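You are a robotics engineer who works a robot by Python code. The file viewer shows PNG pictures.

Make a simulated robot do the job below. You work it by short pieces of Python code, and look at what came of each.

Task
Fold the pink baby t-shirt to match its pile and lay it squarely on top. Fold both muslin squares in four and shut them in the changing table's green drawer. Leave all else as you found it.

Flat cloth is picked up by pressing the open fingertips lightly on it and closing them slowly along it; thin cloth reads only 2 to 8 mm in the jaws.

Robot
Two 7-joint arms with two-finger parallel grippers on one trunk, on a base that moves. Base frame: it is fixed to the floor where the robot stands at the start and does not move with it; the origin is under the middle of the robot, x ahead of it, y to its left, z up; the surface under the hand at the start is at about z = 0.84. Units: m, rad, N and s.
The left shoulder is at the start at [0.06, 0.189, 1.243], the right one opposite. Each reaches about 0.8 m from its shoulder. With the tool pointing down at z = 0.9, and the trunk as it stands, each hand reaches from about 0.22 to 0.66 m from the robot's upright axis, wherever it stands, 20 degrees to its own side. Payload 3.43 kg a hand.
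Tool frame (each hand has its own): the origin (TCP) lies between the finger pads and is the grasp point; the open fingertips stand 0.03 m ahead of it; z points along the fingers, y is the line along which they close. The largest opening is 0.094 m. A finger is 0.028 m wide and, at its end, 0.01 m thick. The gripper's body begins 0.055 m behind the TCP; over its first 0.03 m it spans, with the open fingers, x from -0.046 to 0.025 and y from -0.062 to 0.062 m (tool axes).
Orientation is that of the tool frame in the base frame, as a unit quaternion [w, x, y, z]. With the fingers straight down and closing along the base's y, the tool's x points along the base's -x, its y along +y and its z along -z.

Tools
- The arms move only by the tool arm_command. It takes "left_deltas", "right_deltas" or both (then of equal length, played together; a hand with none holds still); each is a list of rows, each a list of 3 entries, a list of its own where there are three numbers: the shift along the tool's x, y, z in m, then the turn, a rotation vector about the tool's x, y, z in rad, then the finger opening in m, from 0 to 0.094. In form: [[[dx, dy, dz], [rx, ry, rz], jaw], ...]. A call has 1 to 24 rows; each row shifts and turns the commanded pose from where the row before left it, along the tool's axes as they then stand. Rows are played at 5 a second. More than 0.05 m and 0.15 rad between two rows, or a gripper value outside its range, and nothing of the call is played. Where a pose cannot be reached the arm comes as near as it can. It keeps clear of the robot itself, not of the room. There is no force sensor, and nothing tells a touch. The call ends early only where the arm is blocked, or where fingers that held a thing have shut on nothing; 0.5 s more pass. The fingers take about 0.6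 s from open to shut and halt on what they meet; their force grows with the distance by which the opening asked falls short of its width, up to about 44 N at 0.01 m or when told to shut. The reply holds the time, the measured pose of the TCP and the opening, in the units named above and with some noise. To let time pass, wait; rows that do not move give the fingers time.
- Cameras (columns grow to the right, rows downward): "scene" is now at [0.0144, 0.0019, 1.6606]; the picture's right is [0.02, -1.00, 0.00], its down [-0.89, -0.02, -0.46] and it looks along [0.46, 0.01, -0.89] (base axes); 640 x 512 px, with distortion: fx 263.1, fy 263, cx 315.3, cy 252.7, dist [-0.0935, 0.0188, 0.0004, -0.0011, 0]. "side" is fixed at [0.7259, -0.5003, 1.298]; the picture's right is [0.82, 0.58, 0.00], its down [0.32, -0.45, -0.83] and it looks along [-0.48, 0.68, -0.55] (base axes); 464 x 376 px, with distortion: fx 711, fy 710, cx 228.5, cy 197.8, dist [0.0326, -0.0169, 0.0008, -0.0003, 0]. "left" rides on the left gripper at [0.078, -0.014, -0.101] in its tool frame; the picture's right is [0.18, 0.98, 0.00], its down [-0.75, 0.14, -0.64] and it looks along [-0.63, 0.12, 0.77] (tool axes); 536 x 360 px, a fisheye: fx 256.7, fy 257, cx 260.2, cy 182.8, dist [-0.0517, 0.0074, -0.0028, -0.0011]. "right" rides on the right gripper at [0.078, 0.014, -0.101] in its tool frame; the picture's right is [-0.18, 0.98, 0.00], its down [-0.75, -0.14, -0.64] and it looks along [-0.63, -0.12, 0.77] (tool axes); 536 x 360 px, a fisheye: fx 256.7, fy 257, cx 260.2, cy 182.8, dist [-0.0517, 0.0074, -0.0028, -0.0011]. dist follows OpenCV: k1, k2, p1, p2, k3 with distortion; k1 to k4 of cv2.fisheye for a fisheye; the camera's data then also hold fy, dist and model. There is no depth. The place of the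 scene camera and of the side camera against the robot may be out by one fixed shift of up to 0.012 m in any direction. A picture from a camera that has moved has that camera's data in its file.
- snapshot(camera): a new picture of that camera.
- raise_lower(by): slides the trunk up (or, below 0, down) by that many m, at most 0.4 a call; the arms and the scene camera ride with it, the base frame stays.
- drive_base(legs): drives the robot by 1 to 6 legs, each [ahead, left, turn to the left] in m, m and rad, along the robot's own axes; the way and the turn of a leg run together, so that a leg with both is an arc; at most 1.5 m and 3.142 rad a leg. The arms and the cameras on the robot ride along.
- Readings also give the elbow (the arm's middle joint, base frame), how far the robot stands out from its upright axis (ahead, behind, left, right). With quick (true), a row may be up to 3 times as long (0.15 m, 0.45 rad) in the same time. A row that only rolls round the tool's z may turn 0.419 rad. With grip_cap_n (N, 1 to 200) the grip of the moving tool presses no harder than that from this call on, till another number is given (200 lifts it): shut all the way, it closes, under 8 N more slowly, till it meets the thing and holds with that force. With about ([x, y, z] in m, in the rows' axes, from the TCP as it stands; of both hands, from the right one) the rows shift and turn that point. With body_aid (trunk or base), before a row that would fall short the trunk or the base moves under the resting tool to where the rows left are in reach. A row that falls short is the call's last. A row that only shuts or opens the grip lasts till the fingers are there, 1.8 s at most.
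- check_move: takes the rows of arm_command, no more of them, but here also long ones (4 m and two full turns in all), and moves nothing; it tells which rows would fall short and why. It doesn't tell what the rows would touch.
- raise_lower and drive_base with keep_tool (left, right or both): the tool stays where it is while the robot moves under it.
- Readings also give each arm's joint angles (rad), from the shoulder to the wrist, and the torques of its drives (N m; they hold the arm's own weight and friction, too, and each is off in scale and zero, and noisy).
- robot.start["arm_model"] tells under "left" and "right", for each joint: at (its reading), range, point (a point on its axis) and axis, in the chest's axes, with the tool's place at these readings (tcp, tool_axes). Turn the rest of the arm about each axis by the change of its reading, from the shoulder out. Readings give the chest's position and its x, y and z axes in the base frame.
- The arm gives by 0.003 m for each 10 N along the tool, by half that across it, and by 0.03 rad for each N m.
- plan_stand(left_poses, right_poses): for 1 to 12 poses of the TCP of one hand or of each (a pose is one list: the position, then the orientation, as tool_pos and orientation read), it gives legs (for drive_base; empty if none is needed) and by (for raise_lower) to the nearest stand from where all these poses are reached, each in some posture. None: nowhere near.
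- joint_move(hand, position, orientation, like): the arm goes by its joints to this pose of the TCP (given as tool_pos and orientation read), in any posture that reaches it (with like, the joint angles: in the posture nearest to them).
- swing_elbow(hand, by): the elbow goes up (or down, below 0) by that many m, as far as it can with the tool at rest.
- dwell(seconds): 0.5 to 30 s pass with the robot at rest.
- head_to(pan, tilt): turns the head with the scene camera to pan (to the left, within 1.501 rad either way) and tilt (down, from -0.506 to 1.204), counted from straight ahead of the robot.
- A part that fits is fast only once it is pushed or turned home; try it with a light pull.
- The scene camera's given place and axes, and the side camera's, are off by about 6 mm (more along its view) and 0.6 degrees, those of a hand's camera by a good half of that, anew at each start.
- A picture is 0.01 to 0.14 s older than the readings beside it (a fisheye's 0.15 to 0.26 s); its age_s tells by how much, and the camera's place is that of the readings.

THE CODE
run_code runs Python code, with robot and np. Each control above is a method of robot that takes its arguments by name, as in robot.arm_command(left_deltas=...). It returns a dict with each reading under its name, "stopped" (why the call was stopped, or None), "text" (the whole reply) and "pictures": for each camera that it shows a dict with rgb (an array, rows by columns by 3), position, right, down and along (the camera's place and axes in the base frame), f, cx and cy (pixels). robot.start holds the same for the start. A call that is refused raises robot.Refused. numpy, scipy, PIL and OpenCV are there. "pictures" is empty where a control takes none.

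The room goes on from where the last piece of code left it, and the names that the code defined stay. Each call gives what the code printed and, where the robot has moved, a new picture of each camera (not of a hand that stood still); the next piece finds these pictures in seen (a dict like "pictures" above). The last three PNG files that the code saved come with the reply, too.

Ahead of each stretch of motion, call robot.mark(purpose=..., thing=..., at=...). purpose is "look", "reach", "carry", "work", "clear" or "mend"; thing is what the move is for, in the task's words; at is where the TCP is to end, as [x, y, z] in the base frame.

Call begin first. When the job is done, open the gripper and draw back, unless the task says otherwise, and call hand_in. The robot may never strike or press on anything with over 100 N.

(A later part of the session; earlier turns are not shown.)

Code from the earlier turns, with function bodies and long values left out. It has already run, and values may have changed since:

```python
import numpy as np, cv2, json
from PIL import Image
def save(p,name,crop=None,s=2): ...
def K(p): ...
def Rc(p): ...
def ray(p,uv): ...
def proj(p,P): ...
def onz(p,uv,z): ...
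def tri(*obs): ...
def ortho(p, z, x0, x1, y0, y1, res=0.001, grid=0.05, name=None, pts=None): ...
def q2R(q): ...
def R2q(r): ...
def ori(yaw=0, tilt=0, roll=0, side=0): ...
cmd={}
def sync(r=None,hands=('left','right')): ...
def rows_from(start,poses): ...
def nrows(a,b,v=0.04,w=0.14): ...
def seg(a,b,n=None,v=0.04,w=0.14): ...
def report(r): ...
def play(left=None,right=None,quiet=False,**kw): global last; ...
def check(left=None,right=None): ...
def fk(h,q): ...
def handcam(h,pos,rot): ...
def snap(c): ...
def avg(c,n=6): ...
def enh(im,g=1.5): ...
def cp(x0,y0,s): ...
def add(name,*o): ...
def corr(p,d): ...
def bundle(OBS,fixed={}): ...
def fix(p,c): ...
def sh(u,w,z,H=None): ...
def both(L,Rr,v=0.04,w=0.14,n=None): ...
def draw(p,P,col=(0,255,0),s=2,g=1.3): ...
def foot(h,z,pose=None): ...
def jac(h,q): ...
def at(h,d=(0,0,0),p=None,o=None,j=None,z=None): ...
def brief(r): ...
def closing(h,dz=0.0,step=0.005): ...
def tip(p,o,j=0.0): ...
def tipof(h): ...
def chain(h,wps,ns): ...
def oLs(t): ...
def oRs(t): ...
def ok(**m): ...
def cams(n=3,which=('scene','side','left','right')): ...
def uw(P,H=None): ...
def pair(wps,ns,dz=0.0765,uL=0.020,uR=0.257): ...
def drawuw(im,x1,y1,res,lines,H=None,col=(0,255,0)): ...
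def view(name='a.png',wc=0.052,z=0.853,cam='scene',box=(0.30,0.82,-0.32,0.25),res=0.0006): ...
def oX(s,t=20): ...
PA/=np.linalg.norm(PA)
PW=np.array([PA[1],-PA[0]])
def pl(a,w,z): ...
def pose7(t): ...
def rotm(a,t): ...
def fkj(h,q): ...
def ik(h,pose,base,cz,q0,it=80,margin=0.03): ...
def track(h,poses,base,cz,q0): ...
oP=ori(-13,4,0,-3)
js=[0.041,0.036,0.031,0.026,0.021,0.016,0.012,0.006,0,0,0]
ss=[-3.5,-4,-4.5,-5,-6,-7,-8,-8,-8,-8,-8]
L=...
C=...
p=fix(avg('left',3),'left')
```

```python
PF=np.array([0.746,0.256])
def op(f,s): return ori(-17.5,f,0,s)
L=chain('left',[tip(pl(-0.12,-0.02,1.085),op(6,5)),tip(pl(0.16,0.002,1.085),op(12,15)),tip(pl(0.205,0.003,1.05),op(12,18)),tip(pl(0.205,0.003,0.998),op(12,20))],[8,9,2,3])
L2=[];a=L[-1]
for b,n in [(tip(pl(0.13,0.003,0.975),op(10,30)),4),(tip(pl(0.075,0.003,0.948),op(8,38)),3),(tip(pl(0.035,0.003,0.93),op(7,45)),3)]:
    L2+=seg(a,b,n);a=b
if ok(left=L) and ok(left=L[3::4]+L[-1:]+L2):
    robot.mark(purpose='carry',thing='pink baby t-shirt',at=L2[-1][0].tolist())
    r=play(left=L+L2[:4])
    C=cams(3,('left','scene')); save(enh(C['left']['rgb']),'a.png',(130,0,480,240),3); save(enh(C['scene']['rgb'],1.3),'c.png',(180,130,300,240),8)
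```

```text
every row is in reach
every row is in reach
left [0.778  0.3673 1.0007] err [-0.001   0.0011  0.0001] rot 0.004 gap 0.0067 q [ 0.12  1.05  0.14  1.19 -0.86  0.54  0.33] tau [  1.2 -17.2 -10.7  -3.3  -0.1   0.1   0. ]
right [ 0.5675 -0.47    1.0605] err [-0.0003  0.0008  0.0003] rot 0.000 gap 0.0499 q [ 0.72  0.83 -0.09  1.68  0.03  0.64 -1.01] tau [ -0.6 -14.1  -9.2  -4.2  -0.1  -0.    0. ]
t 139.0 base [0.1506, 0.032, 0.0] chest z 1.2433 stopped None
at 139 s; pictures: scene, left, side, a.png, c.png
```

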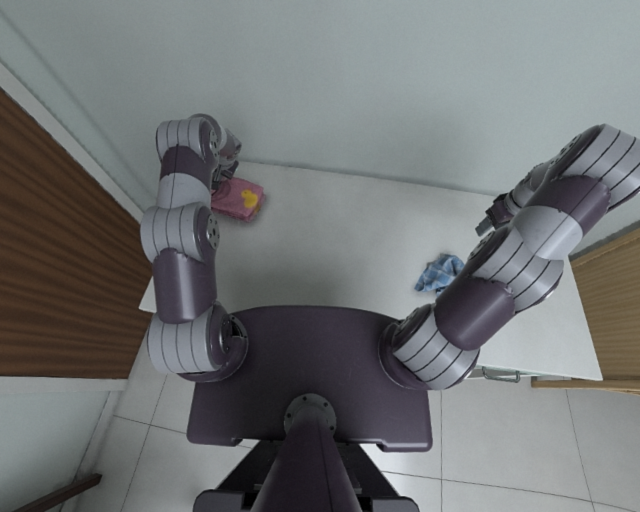

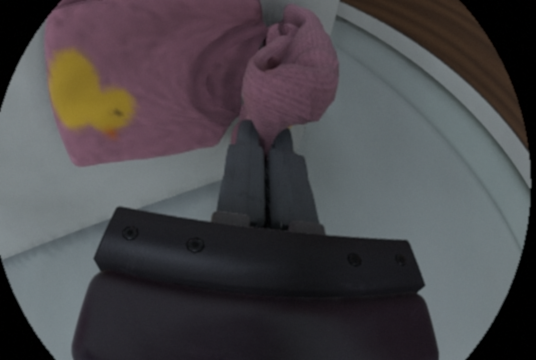

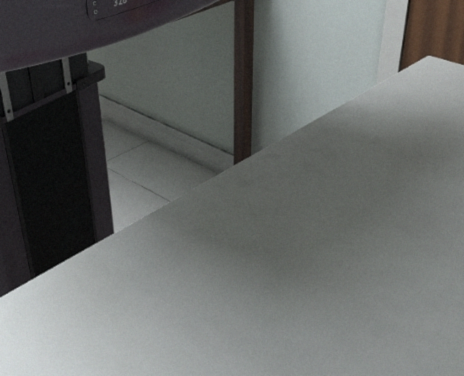

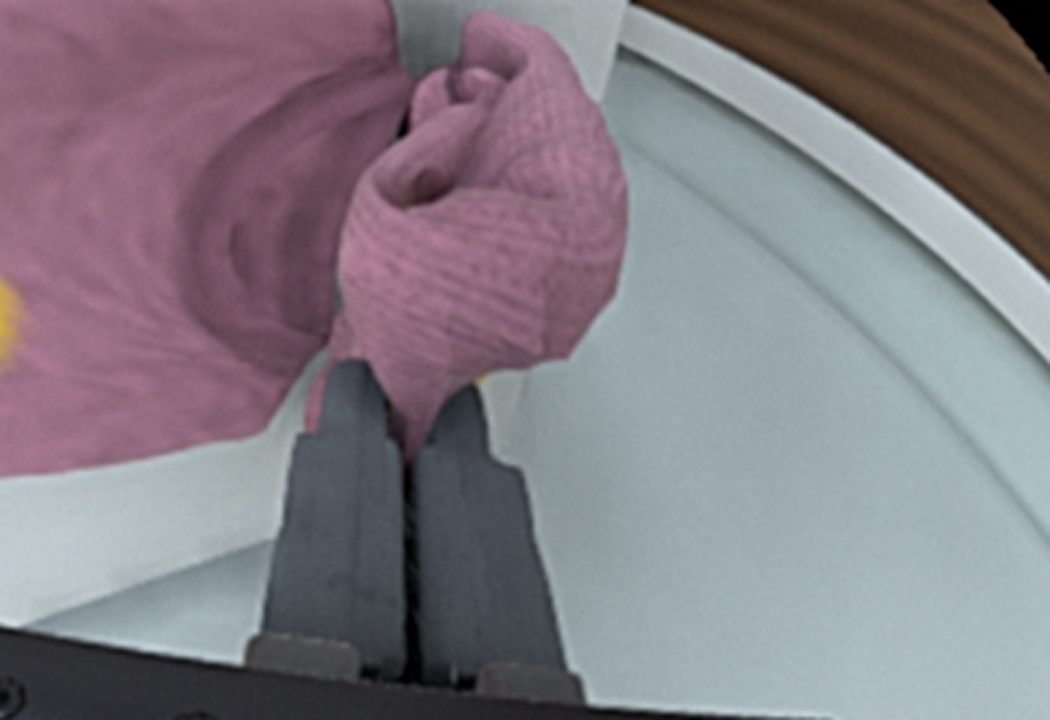

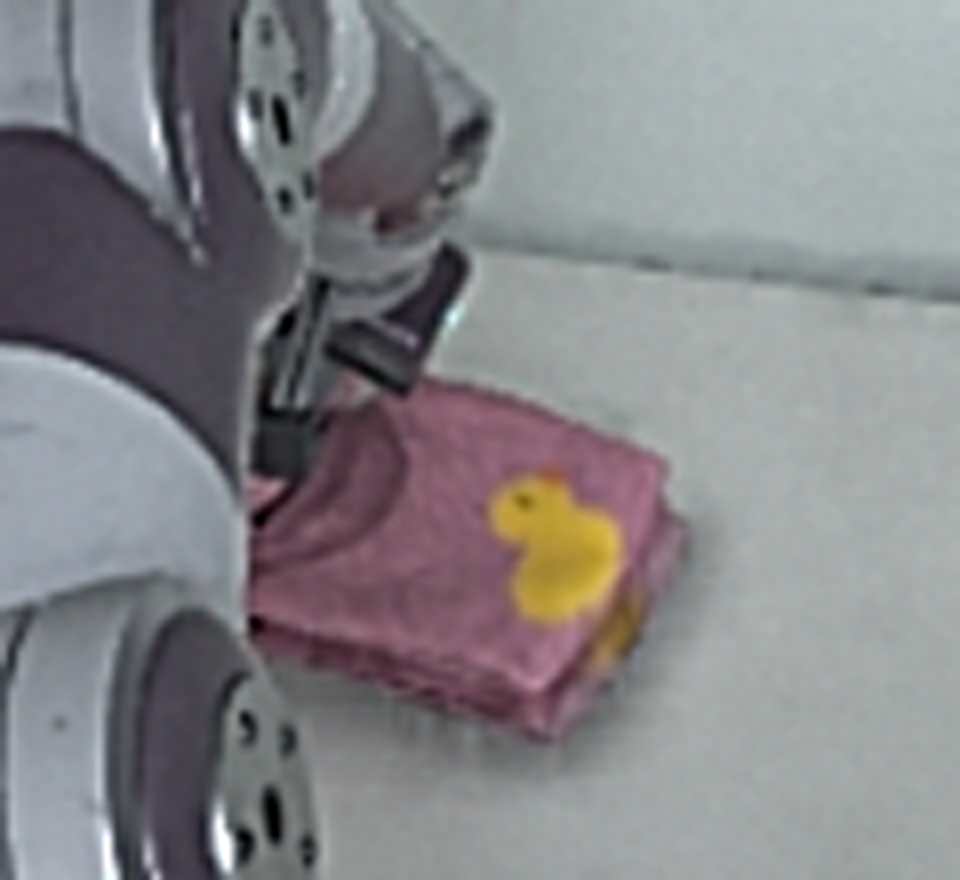

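```python
robot.mark(purpose='carry',thing='pink baby t-shirt',at=L2[-1][0].tolist())
r=play(left=L2[4:])
PILE=[(0.678,0.279),(0.814,0.238),(0.864,0.373),(0.836,0.402),(0.759,0.431),(0.722,0.421)]
def pview(name,cam,z=0.915):
    p=dict(C[cam]); p['rgb']=enh(p['rgb'],1.3)
    im=ortho(p,z,0.60,0.94,0.15,0.52,0.0004,0.05)
    cv2.polylines(im,[np.array([((0.52-y)/0.0004,(0.94-x)/0.0004) for x,y in PILE]).astype(np.int32)],True,(0,255,0),1)
    Image.fromarray(im).save(name)
C=cams(3,('left','scene','right')); save(enh(C['left']['rgb']),'a.png',(130,0,536,240),3); pview('b.png','scene'); save(enh(C['right']['rgb']),'c.png',(476,150,536,250),9)
```

```text
left [0.7494 0.269  0.9503] err [-0.0011 -0.     -0.0008] rot 0.003 gap 0.0066 q [-0.17  1.12  0.31  1.12 -1.24  0.81  0.92] tau [  1.1 -16.8  -9.9  -2.6  -0.2   0.7   0. ]
right [ 0.5676 -0.4705  1.0602] err [-0.0002  0.0003  0.    ] rot 0.000 gap 0.0499 q [ 0.72  0.83 -0.09  1.68  0.03  0.64 -1.01] tau [ -0.8 -14.8  -9.   -3.8  -0.1  -0.1   0. ]
t 140.9 base [0.1506, 0.032, 0.0] chest z 1.2433 stopped None
at 141 s; pictures: scene, left, side, a.png, b.png, c.png
```

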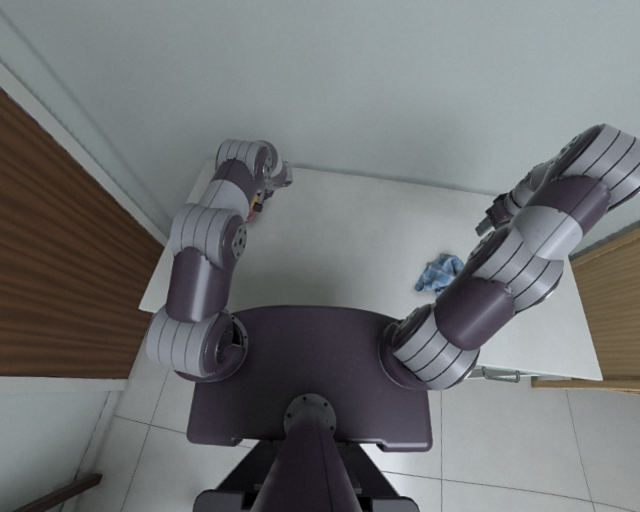

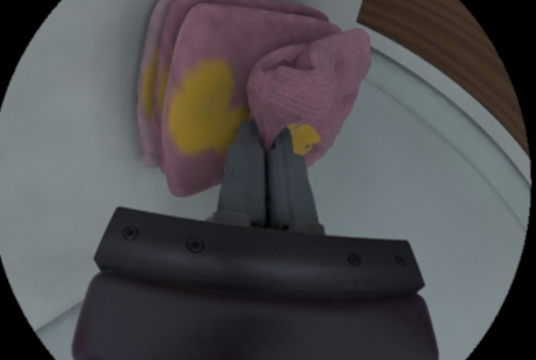

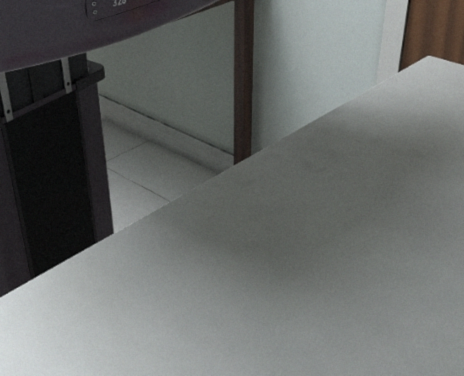

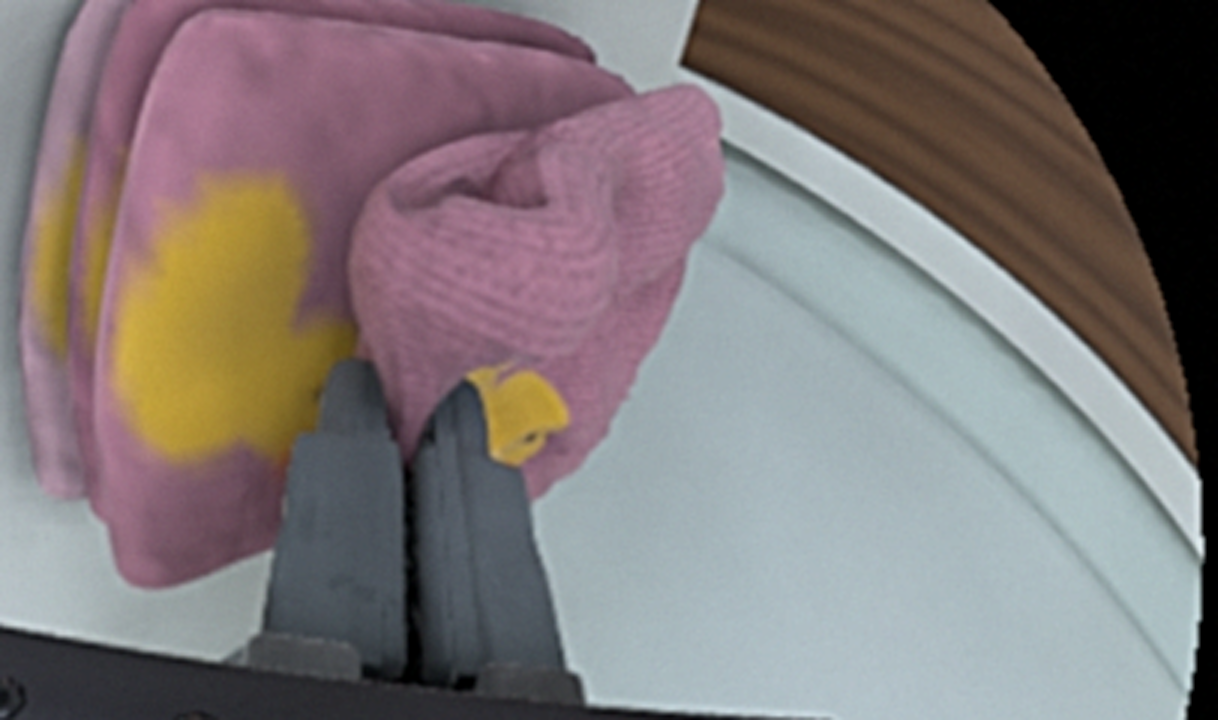

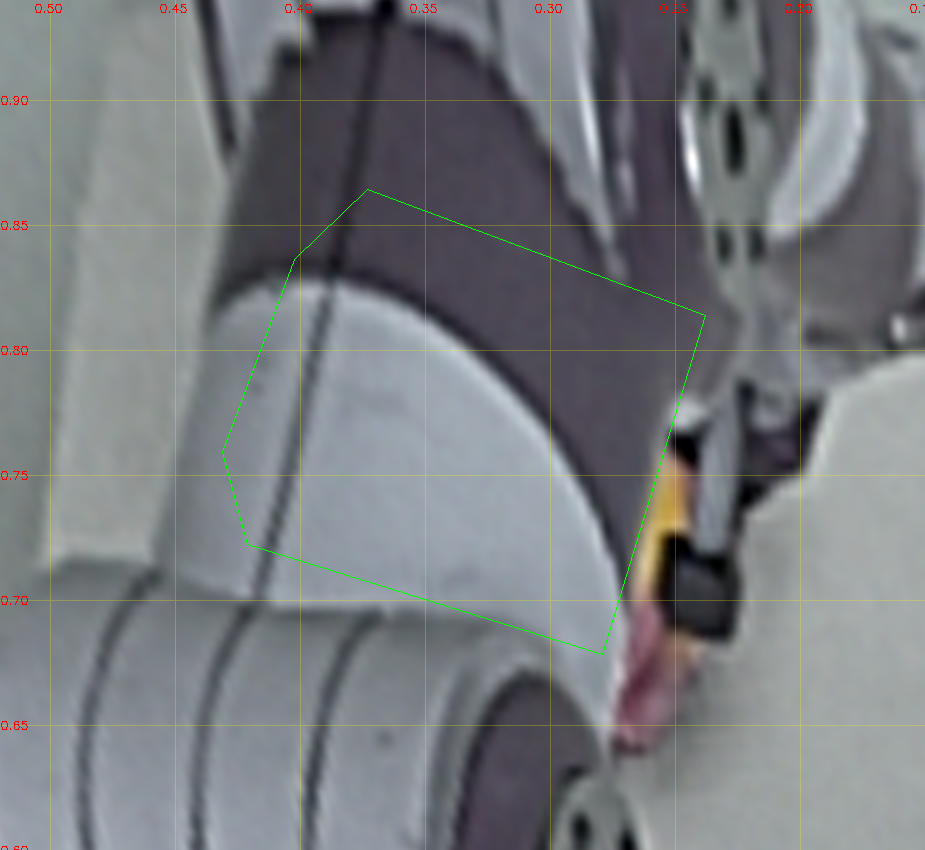

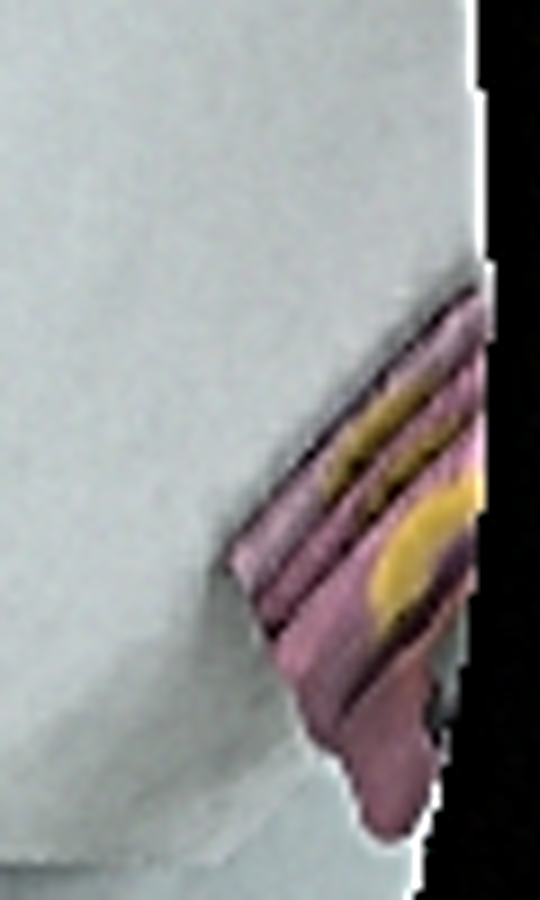

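```python
L=chain('left',[tip(pl(0.016,0.003,0.914),op(8,47))],[3])
a=L[-1]; L2=[]
for b,n in [(tip(pl(0.016,0.003,0.917),op(8,47),0.02),2),(tip(pl(0.016,0.003,0.92),op(8,47),0.026),2),(tip(pl(-0.02,0.0,0.94),op(8,44),0.026),3),(tip(pl(-0.02,-0.03,1.0),op(10,25),0.06),3),(tip(pl(0.0,-0.075,1.03),ori(0,10,0,5),0.094),4)]:
    L2+=seg(a,b,n);a=b
if ok(left=L+L2):
    robot.mark(purpose='carry',thing='pink baby t-shirt',at=L[-1][0].tolist())
    r=play(left=L,quiet=True)
    robot.mark(purpose='clear',thing='pink baby t-shirt',at=L2[-1][0].tolist())
    r=play(left=L2)
    C=cams(4,('left','scene','right')); save(enh(C['left']['rgb']),'a.png',(180,0,480,240),4); pview('b.png','left'); save(enh(C['right']['rgb']),'c.png',(476,150,536,250),9)
```

```text
every row is in reach
left [0.6677 0.2771 1.0593] err [-0.0016  0.0012 -0.0001] rot 0.005 gap 0.0939 q [ 0.1   0.62  0.2   1.68 -0.15  0.47  0.04] tau [  0.6 -13.9  -8.8  -2.9   0.1  -0.    0.1]
right [ 0.5675 -0.4701  1.0604] err [-0.0003  0.0007  0.0002] rot 0.000 gap 0.0499 q [ 0.72  0.83 -0.09  1.68  0.03  0.64 -1.01] tau [ -0.7 -14.3  -9.2  -4.1  -0.1  -0.1   0. ]
t 147.4 base [0.1506, 0.032, 0.0] chest z 1.2433 stopped None
at 147 s; pictures: scene, left, side, a.png, b.png, c.png
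```

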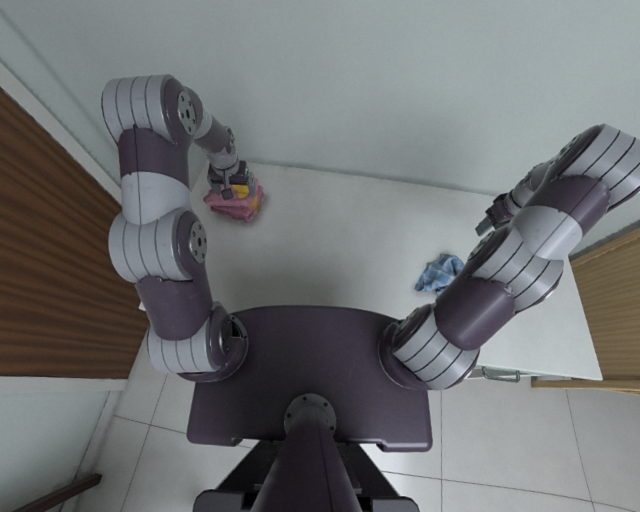

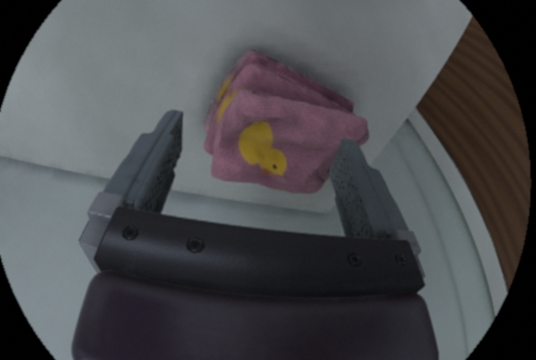

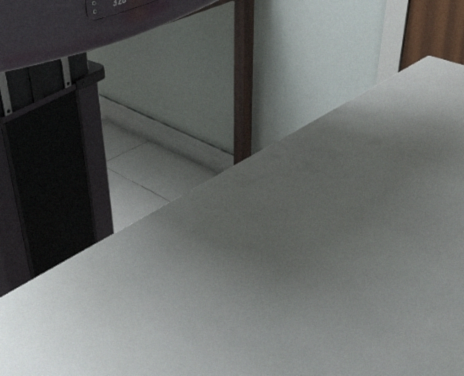

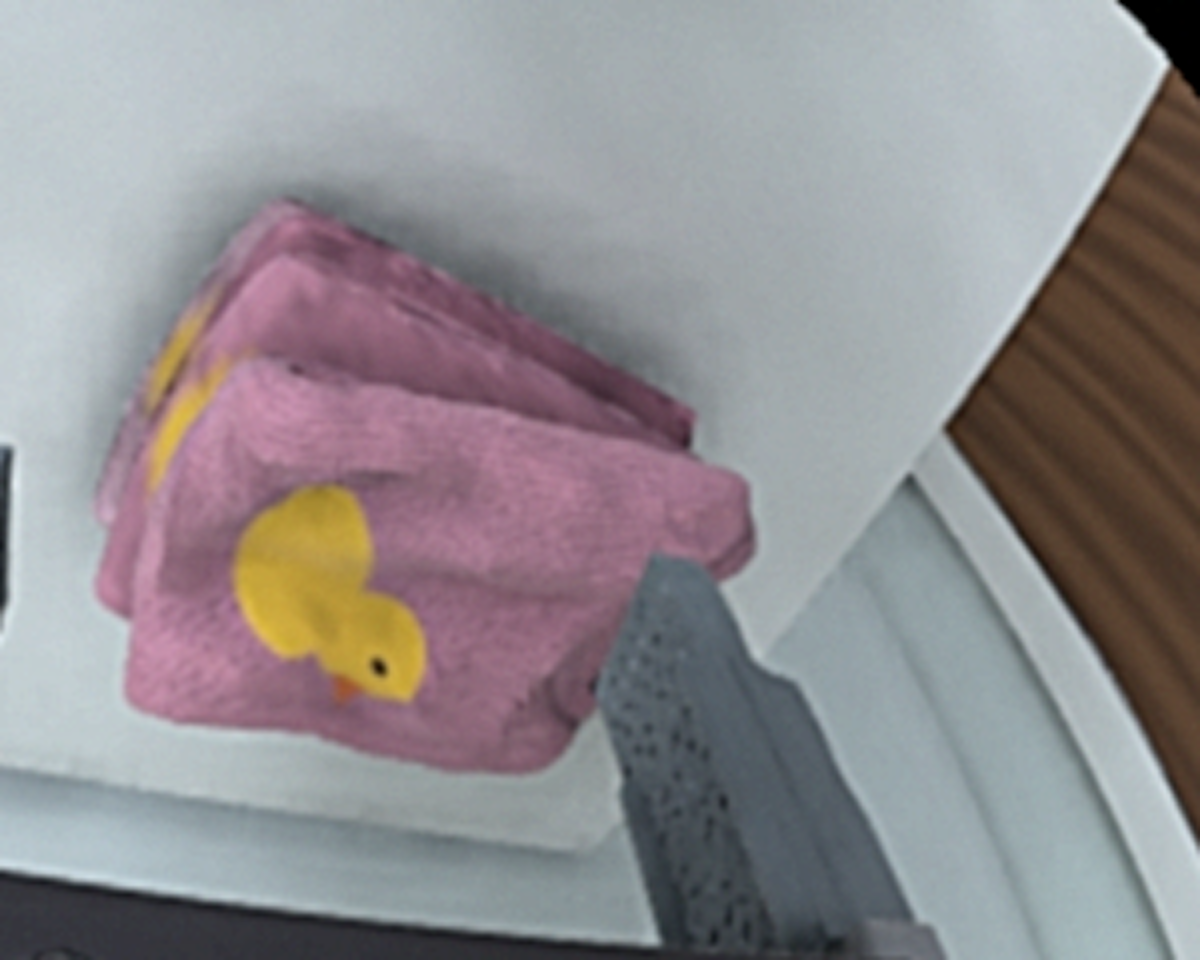

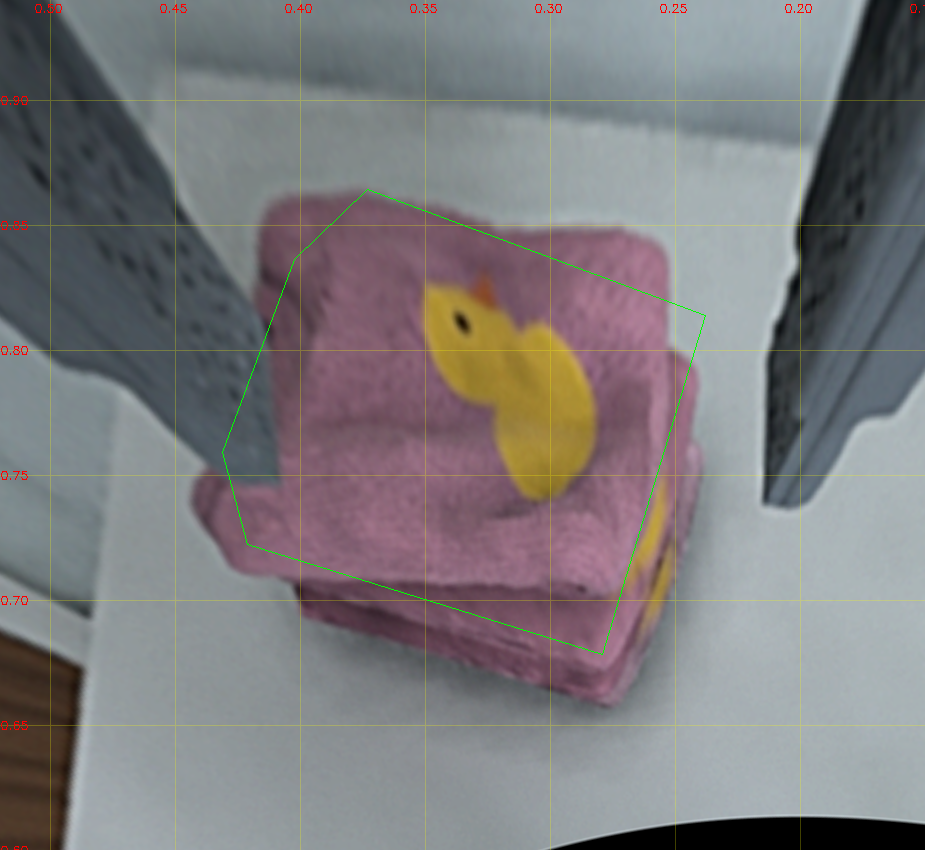

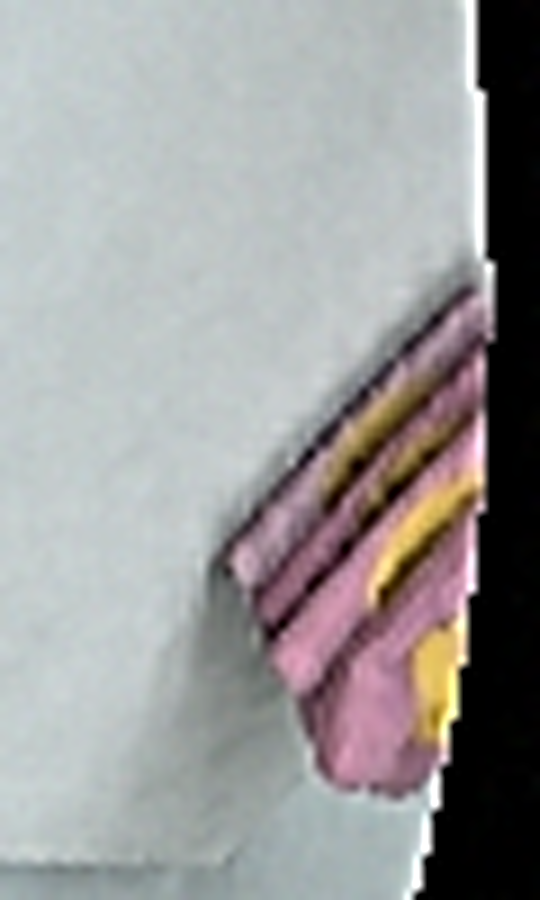

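```python
C=cams(8,('left','scene','right'))
save(enh(C['scene']['rgb'],1.3),'a.png',(195,160,275,230),14)
save(enh(C['left']['rgb']),'b.png',(195,40,380,205),6)
```

```text
at 147 s; pictures: a.png, b.png
```

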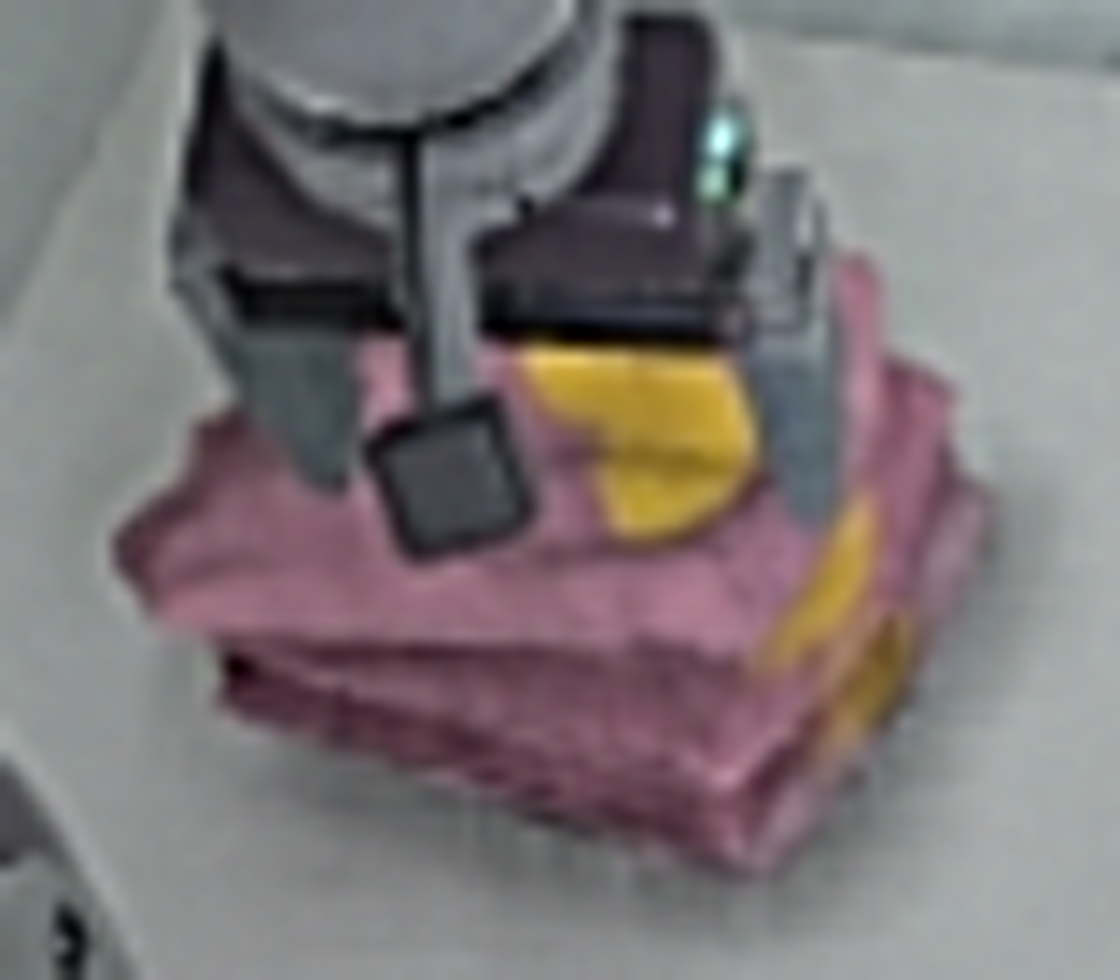

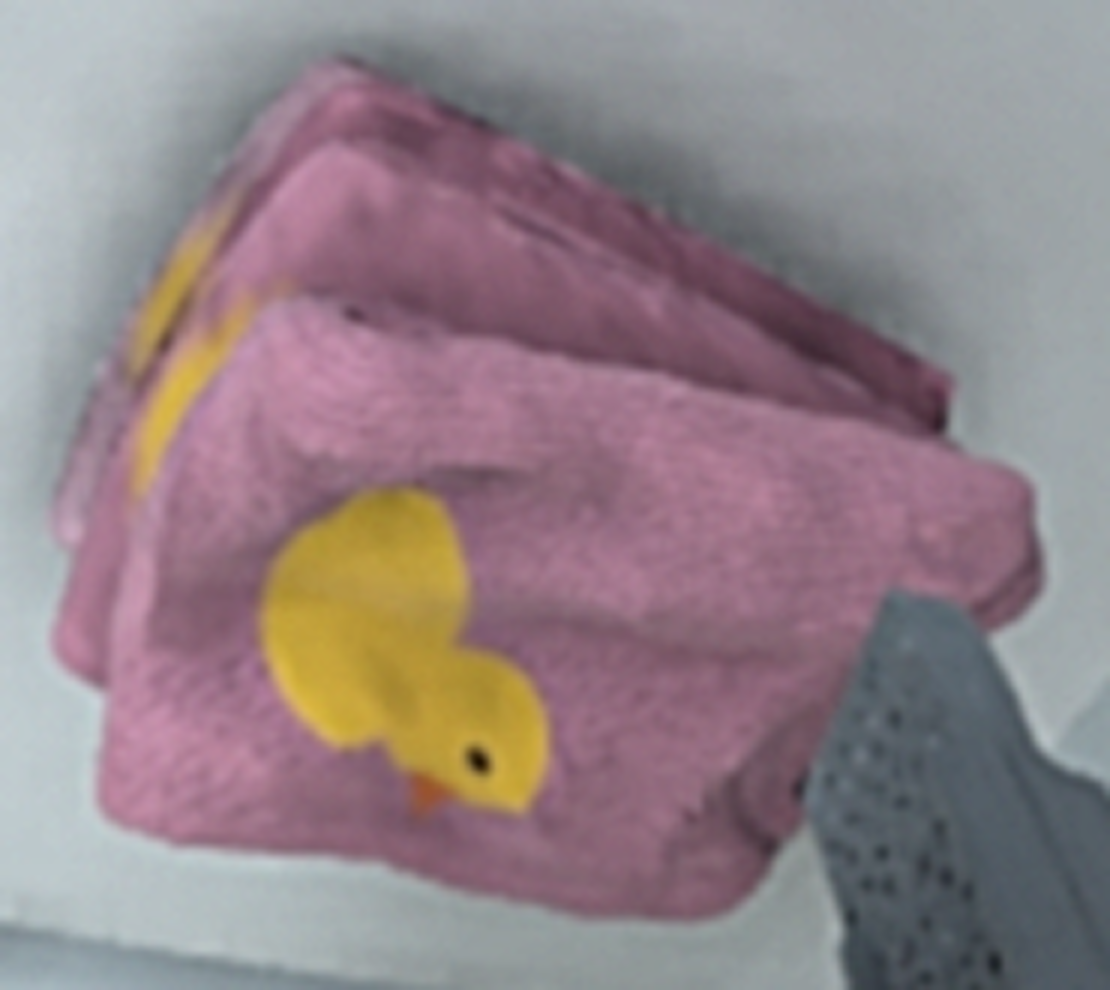

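```python
a=cp(195,160,14);b=cp(195,40,6);c=cp(476,150,9)
print('far fold corner',tri((C['left'],b(108,815)),(C['right'],c(330,780))),tri((C['left'],b(108,815)),(C['right'],c(330,780)),(C['scene'],a(868,262))))
print('duck bottom',tri((C['left'],b(262,610)),(C['right'],c(415,670))),tri((C['left'],b(262,610)),(C['scene'],a(760,440))))
print('duck tail',tri((C['left'],b(400,487)),(C['scene'],a(660,543))))
print('near fold corner',tri((C['left'],b(285,300)),(C['scene'],a(745,665))))
print('near shoulder',tri((C['left'],b(1025,475)),(C['scene'],a(160,622))))
print('pile nf',tri((C['left'],b(340,140)),(C['scene'],a(730,785))))
print('pile ff',tri((C['left'],b(58,655)),(C['scene'],a(950,390)),(C['right'],c(285,680))))
pview('a.png','left',0.93)
```

```text
far fold corner (array([0.8199, 0.2556, 0.9358]), [0.0024, 0.0024]) (array([0.8191, 0.256 , 0.9353]), [0.0015, 0.0032, 0.0018])
duck bottom (array([0.7761, 0.2811, 0.9228]), [0.0064, 0.0064]) (array([0.7736, 0.282 , 0.9155]), [0.0002, 0.0002])
duck tail (array([0.7418, 0.3035, 0.9124]), [0.0002, 0.0002])
near fold corner (array([0.7055, 0.2761, 0.9107]), [0.0004, 0.0004])
near shoulder (array([0.7148, 0.4292, 0.9097]), [0.0005, 0.0005])
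pile nf (array([0.683 , 0.2815, 0.8894]), [0.0003, 0.0003])
pile ff (array([0.8105, 0.2404, 0.8984]), [0.0022, 0.0033, 0.0053])
at 147 s; pictures: a.png
```

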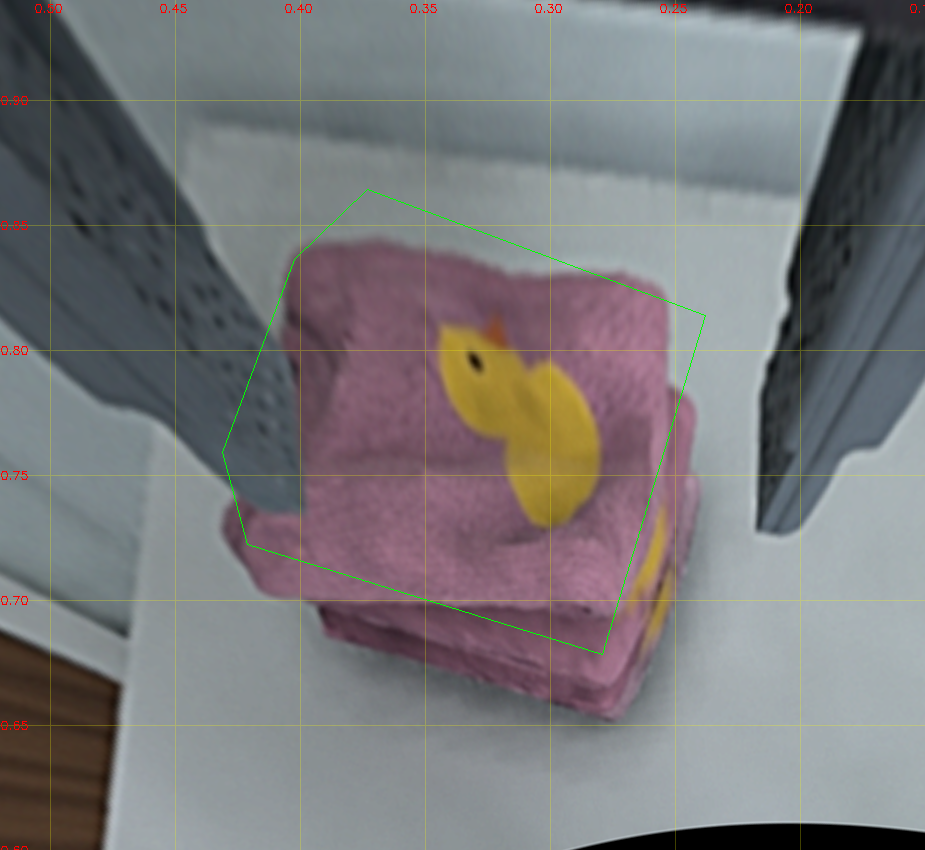

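```python
c0=np.array([0.765,0.287]); c1=c0-0.017*PW-0.005*PA
o0=ori(-9.5,0.5,-90); o1=ori(-21,0.5,-90)
L=chain('left',[tip(np.r_[c0,0.955],o0,0.074),tip(np.r_[c0,0.903],o0,0.074)],[7,4])
L2=seg(L[-1],tip(np.r_[c1,0.903],o1,0.086),6)
if ok(left=L+L2):
    robot.mark(purpose='reach',thing='pink baby t-shirt',at=L[-1][0].tolist())
    r=play(left=L)
    C=cams(3,('left',)); save(enh(C['left']['rgb']),'a.png',None,2)
    robot.mark(purpose='work',thing='pink baby t-shirt',at=L2[-1][0].tolist())
    r=play(left=L2)
    C=cams(3,('left','right')); save(enh(C['left']['rgb']),'b.png',None,2); save(enh(C['right']['rgb']),'c.png',(476,150,536,250),9)
```

```text
every row is in reach
Traceback (most recent call last):
  File "code43", line 8, in <module>
    r=play(left=L)
  File "code3", line 43, in play
    r=robot.arm_command(**a,**kw); last=r
Refused: row 1 steps farther than a row can; nothing moved
at 147 s; pictures: scene, side
```

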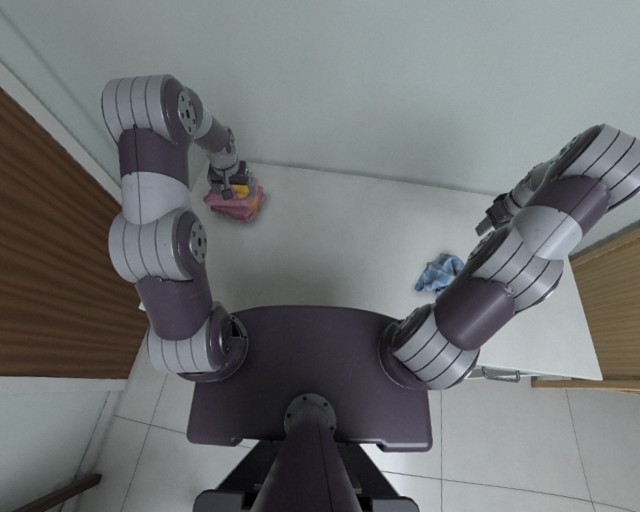

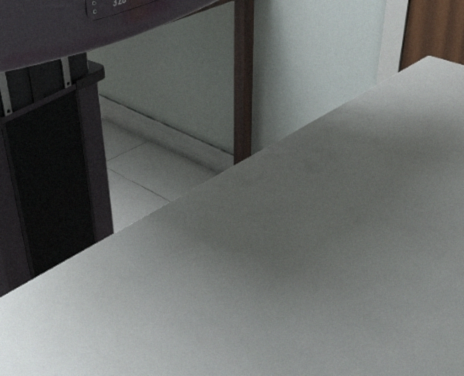

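```python
def chain(h,wps,ns=None,a=None,v=0.045):
    out=[];a=a or cmd[h]; ns=ns or [1]*len(wps)
    for b,n in zip(wps,ns): out+=seg(a,b,max(n,nrows(a,b,v,0.145))); a=b
    return out
o0=ori(-9.5,0.5,90); o1=ori(-21,0.5,90)
L=chain('left',[tip(np.r_[c0,0.955],o0,0.074),tip(np.r_[c0,0.903],o0,0.074)],[7,4])
L2=seg(L[-1],tip(np.r_[c1,0.903],o1,0.086),6)
if ok(left=L+L2):
    robot.mark(purpose='reach',thing='pink baby t-shirt',at=L[-1][0].tolist())
    r=play(left=L)
    C=cams(3,('left',)); save(enh(C['left']['rgb']),'a.png',None,2)
    robot.mark(purpose='work',thing='pink baby t-shirt',at=L2[-1][0].tolist())
    r=play(left=L2)
    C=cams(3,('left','right')); save(enh(C['left']['rgb']),'b.png',None,2); save(enh(C['right']['rgb']),'c.png',(476,150,536,250),9)
```

```text
every row is in reach
left [0.7641 0.2885 0.9333] err [-0.0006  0.0015  0.0003] rot 0.004 gap 0.074 q [0.13 1.36 0.02 0.83 0.01 0.92 1.27] tau [  1.2 -18.2  -9.3  -2.7   0.1  -0.1   0.1]
right [ 0.5674 -0.4701  1.0604] err [-0.0004  0.0007  0.0002] rot 0.000 gap 0.0499 q [ 0.72  0.83 -0.09  1.68  0.03  0.64 -1.01] tau [ -0.7 -14.   -9.1  -4.2  -0.2  -0.    0. ]
t 150.5 base [0.1506, 0.032, 0.0] chest z 1.2434 stopped None
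left [0.7461 0.2888 0.9329] err [-0.0009  0.0014 -0.0001] rot 0.008 gap 0.0859 q [0.13 1.26 0.08 0.97 0.   0.82 1.08] tau [  1.2 -17.5 -10.1  -3.1   0.2   0.2   0.1]
right [ 0.5675 -0.4701  1.0604] err [-0.0003  0.0007  0.0002] rot 0.000 gap 0.0499 q [ 0.72  0.83 -0.09  1.68  0.03  0.64 -1.01] tau [ -0.6 -14.4  -9.2  -4.1  -0.1  -0.    0. ]
t 152.2 base [0.1506, 0.032, 0.0] chest z 1.2433 stopped None
at 153 s; pictures: scene, left, side, a.png, b.png, c.png
```

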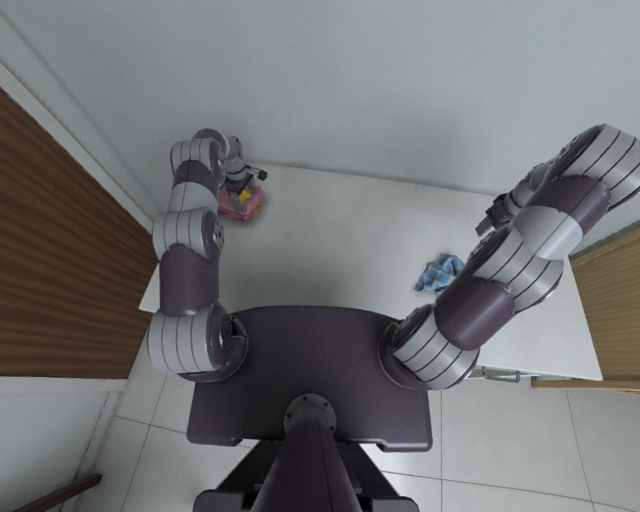

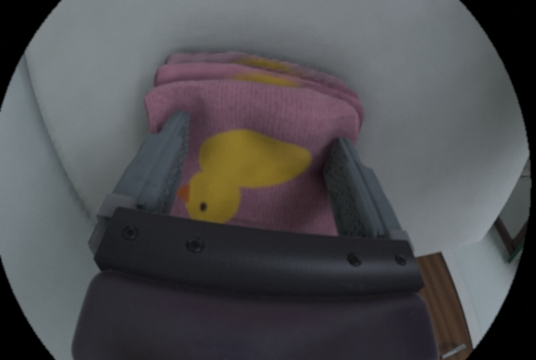

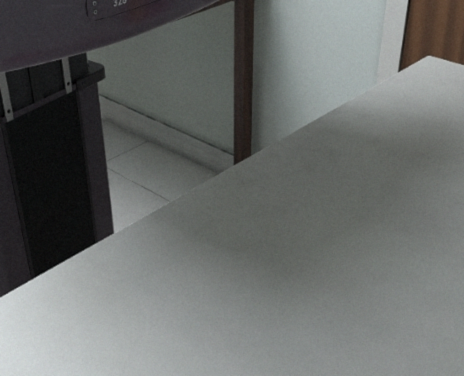

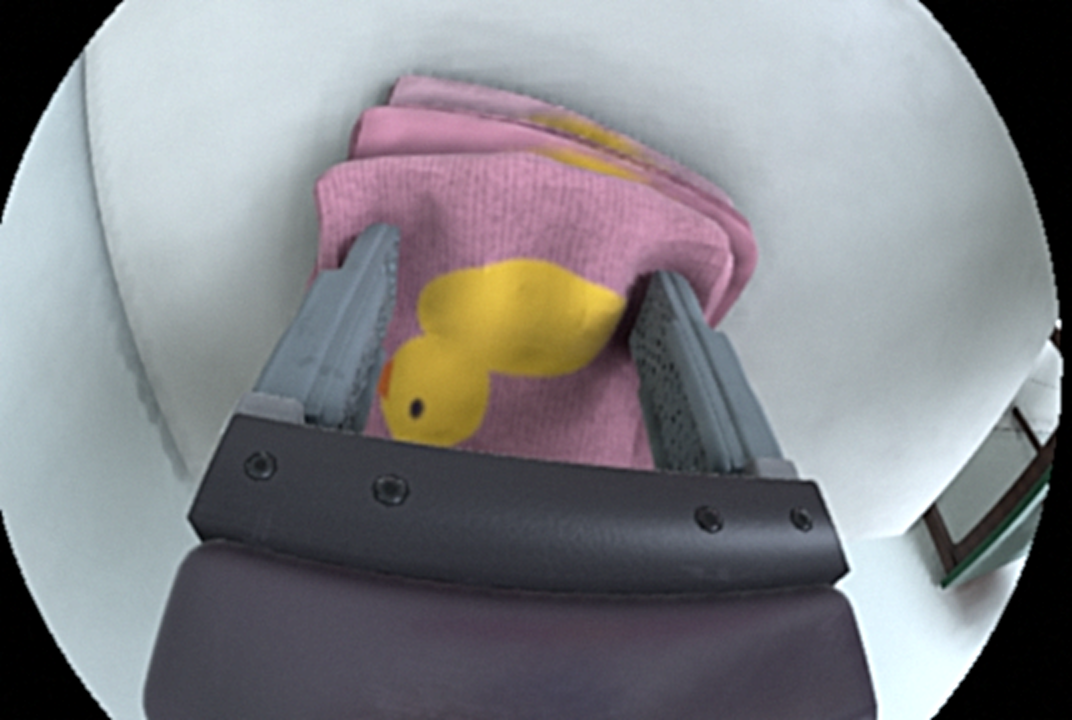

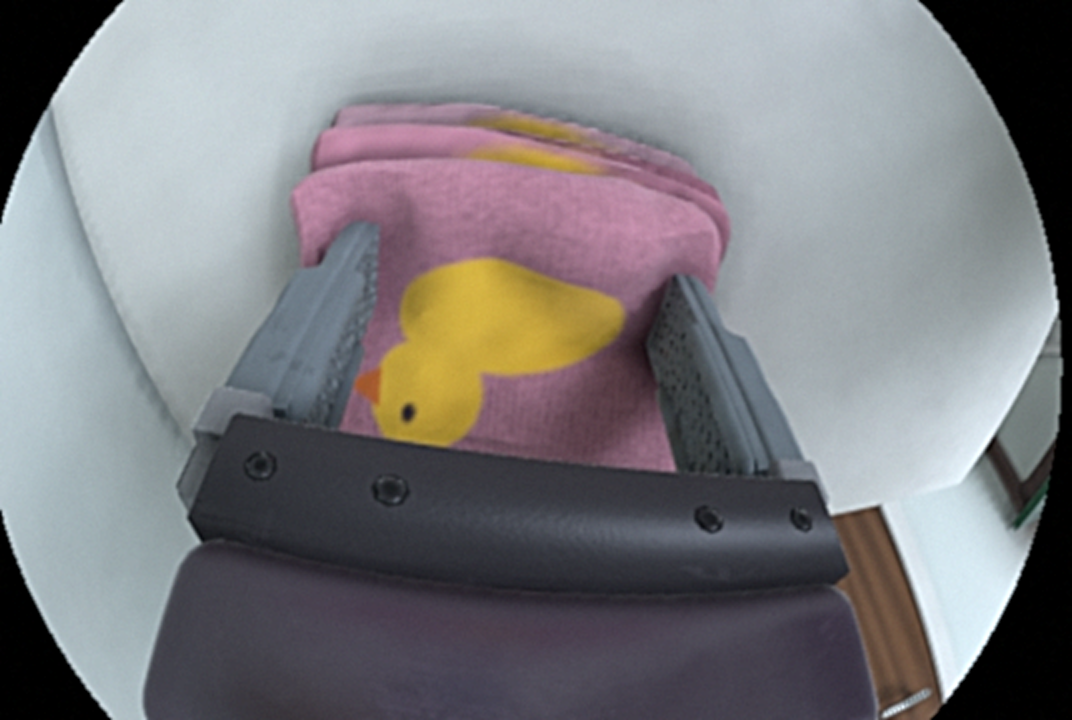

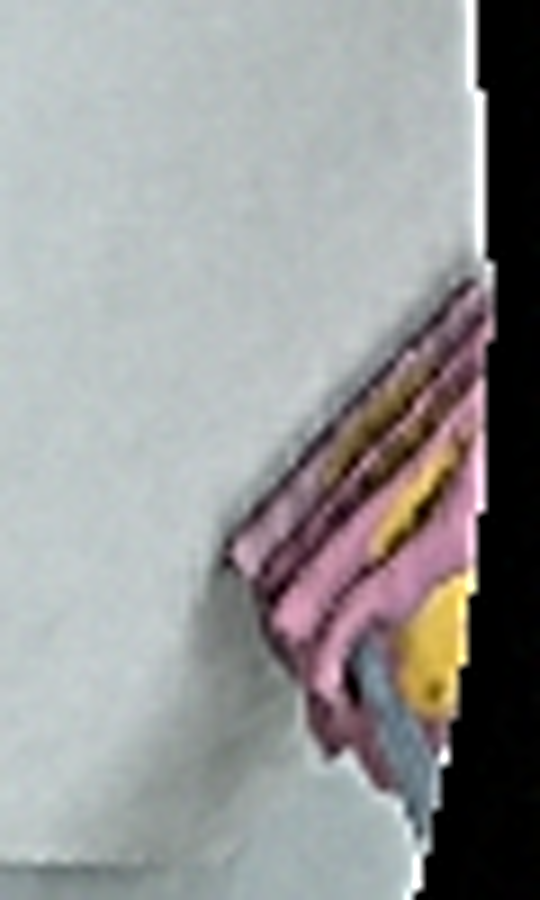

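```python
L=chain('left',[tip(np.r_[c1,0.945],o1,0.084),tip(np.r_[c1+[-0.01,-0.03],1.0],ori(-18,3,90,0),0.094),tip([0.725,0.21,1.045],ori(-17.5,3,90,5),0.094)],[3,2,2])
if ok(left=L):
    robot.mark(purpose='clear',thing='pink baby t-shirt',at=L[-1][0].tolist())
    r=play(left=L)
    C=cams(5,('left','scene','right')); save(enh(C['left']['rgb']),'a.png',(120,60,420,260),4); pview('b.png','left',0.92); pview('c.png','scene',0.92)
```

```text
every row is in reach
left [0.7219 0.2096 1.0747] err [-0.0008  0.0016 -0.0001] rot 0.005 gap 0.094 q [-0.04  0.8   0.13  1.32 -0.1   0.82  1.38] tau [  1.  -16.2  -9.8  -3.3   0.1   0.    0.1]
right [ 0.5677 -0.4697  1.0606] err [-0.0001  0.0011  0.0004] rot 0.000 gap 0.0499 q [ 0.72  0.83 -0.09  1.68  0.03  0.64 -1.01] tau [ -0.7 -14.2  -9.1  -4.2  -0.1  -0.    0. ]
t 157.4 base [0.1506, 0.0319, 0.0] chest z 1.2433 stopped None
at 157 s; pictures: scene, left, side, a.png, b.png, c.png
```

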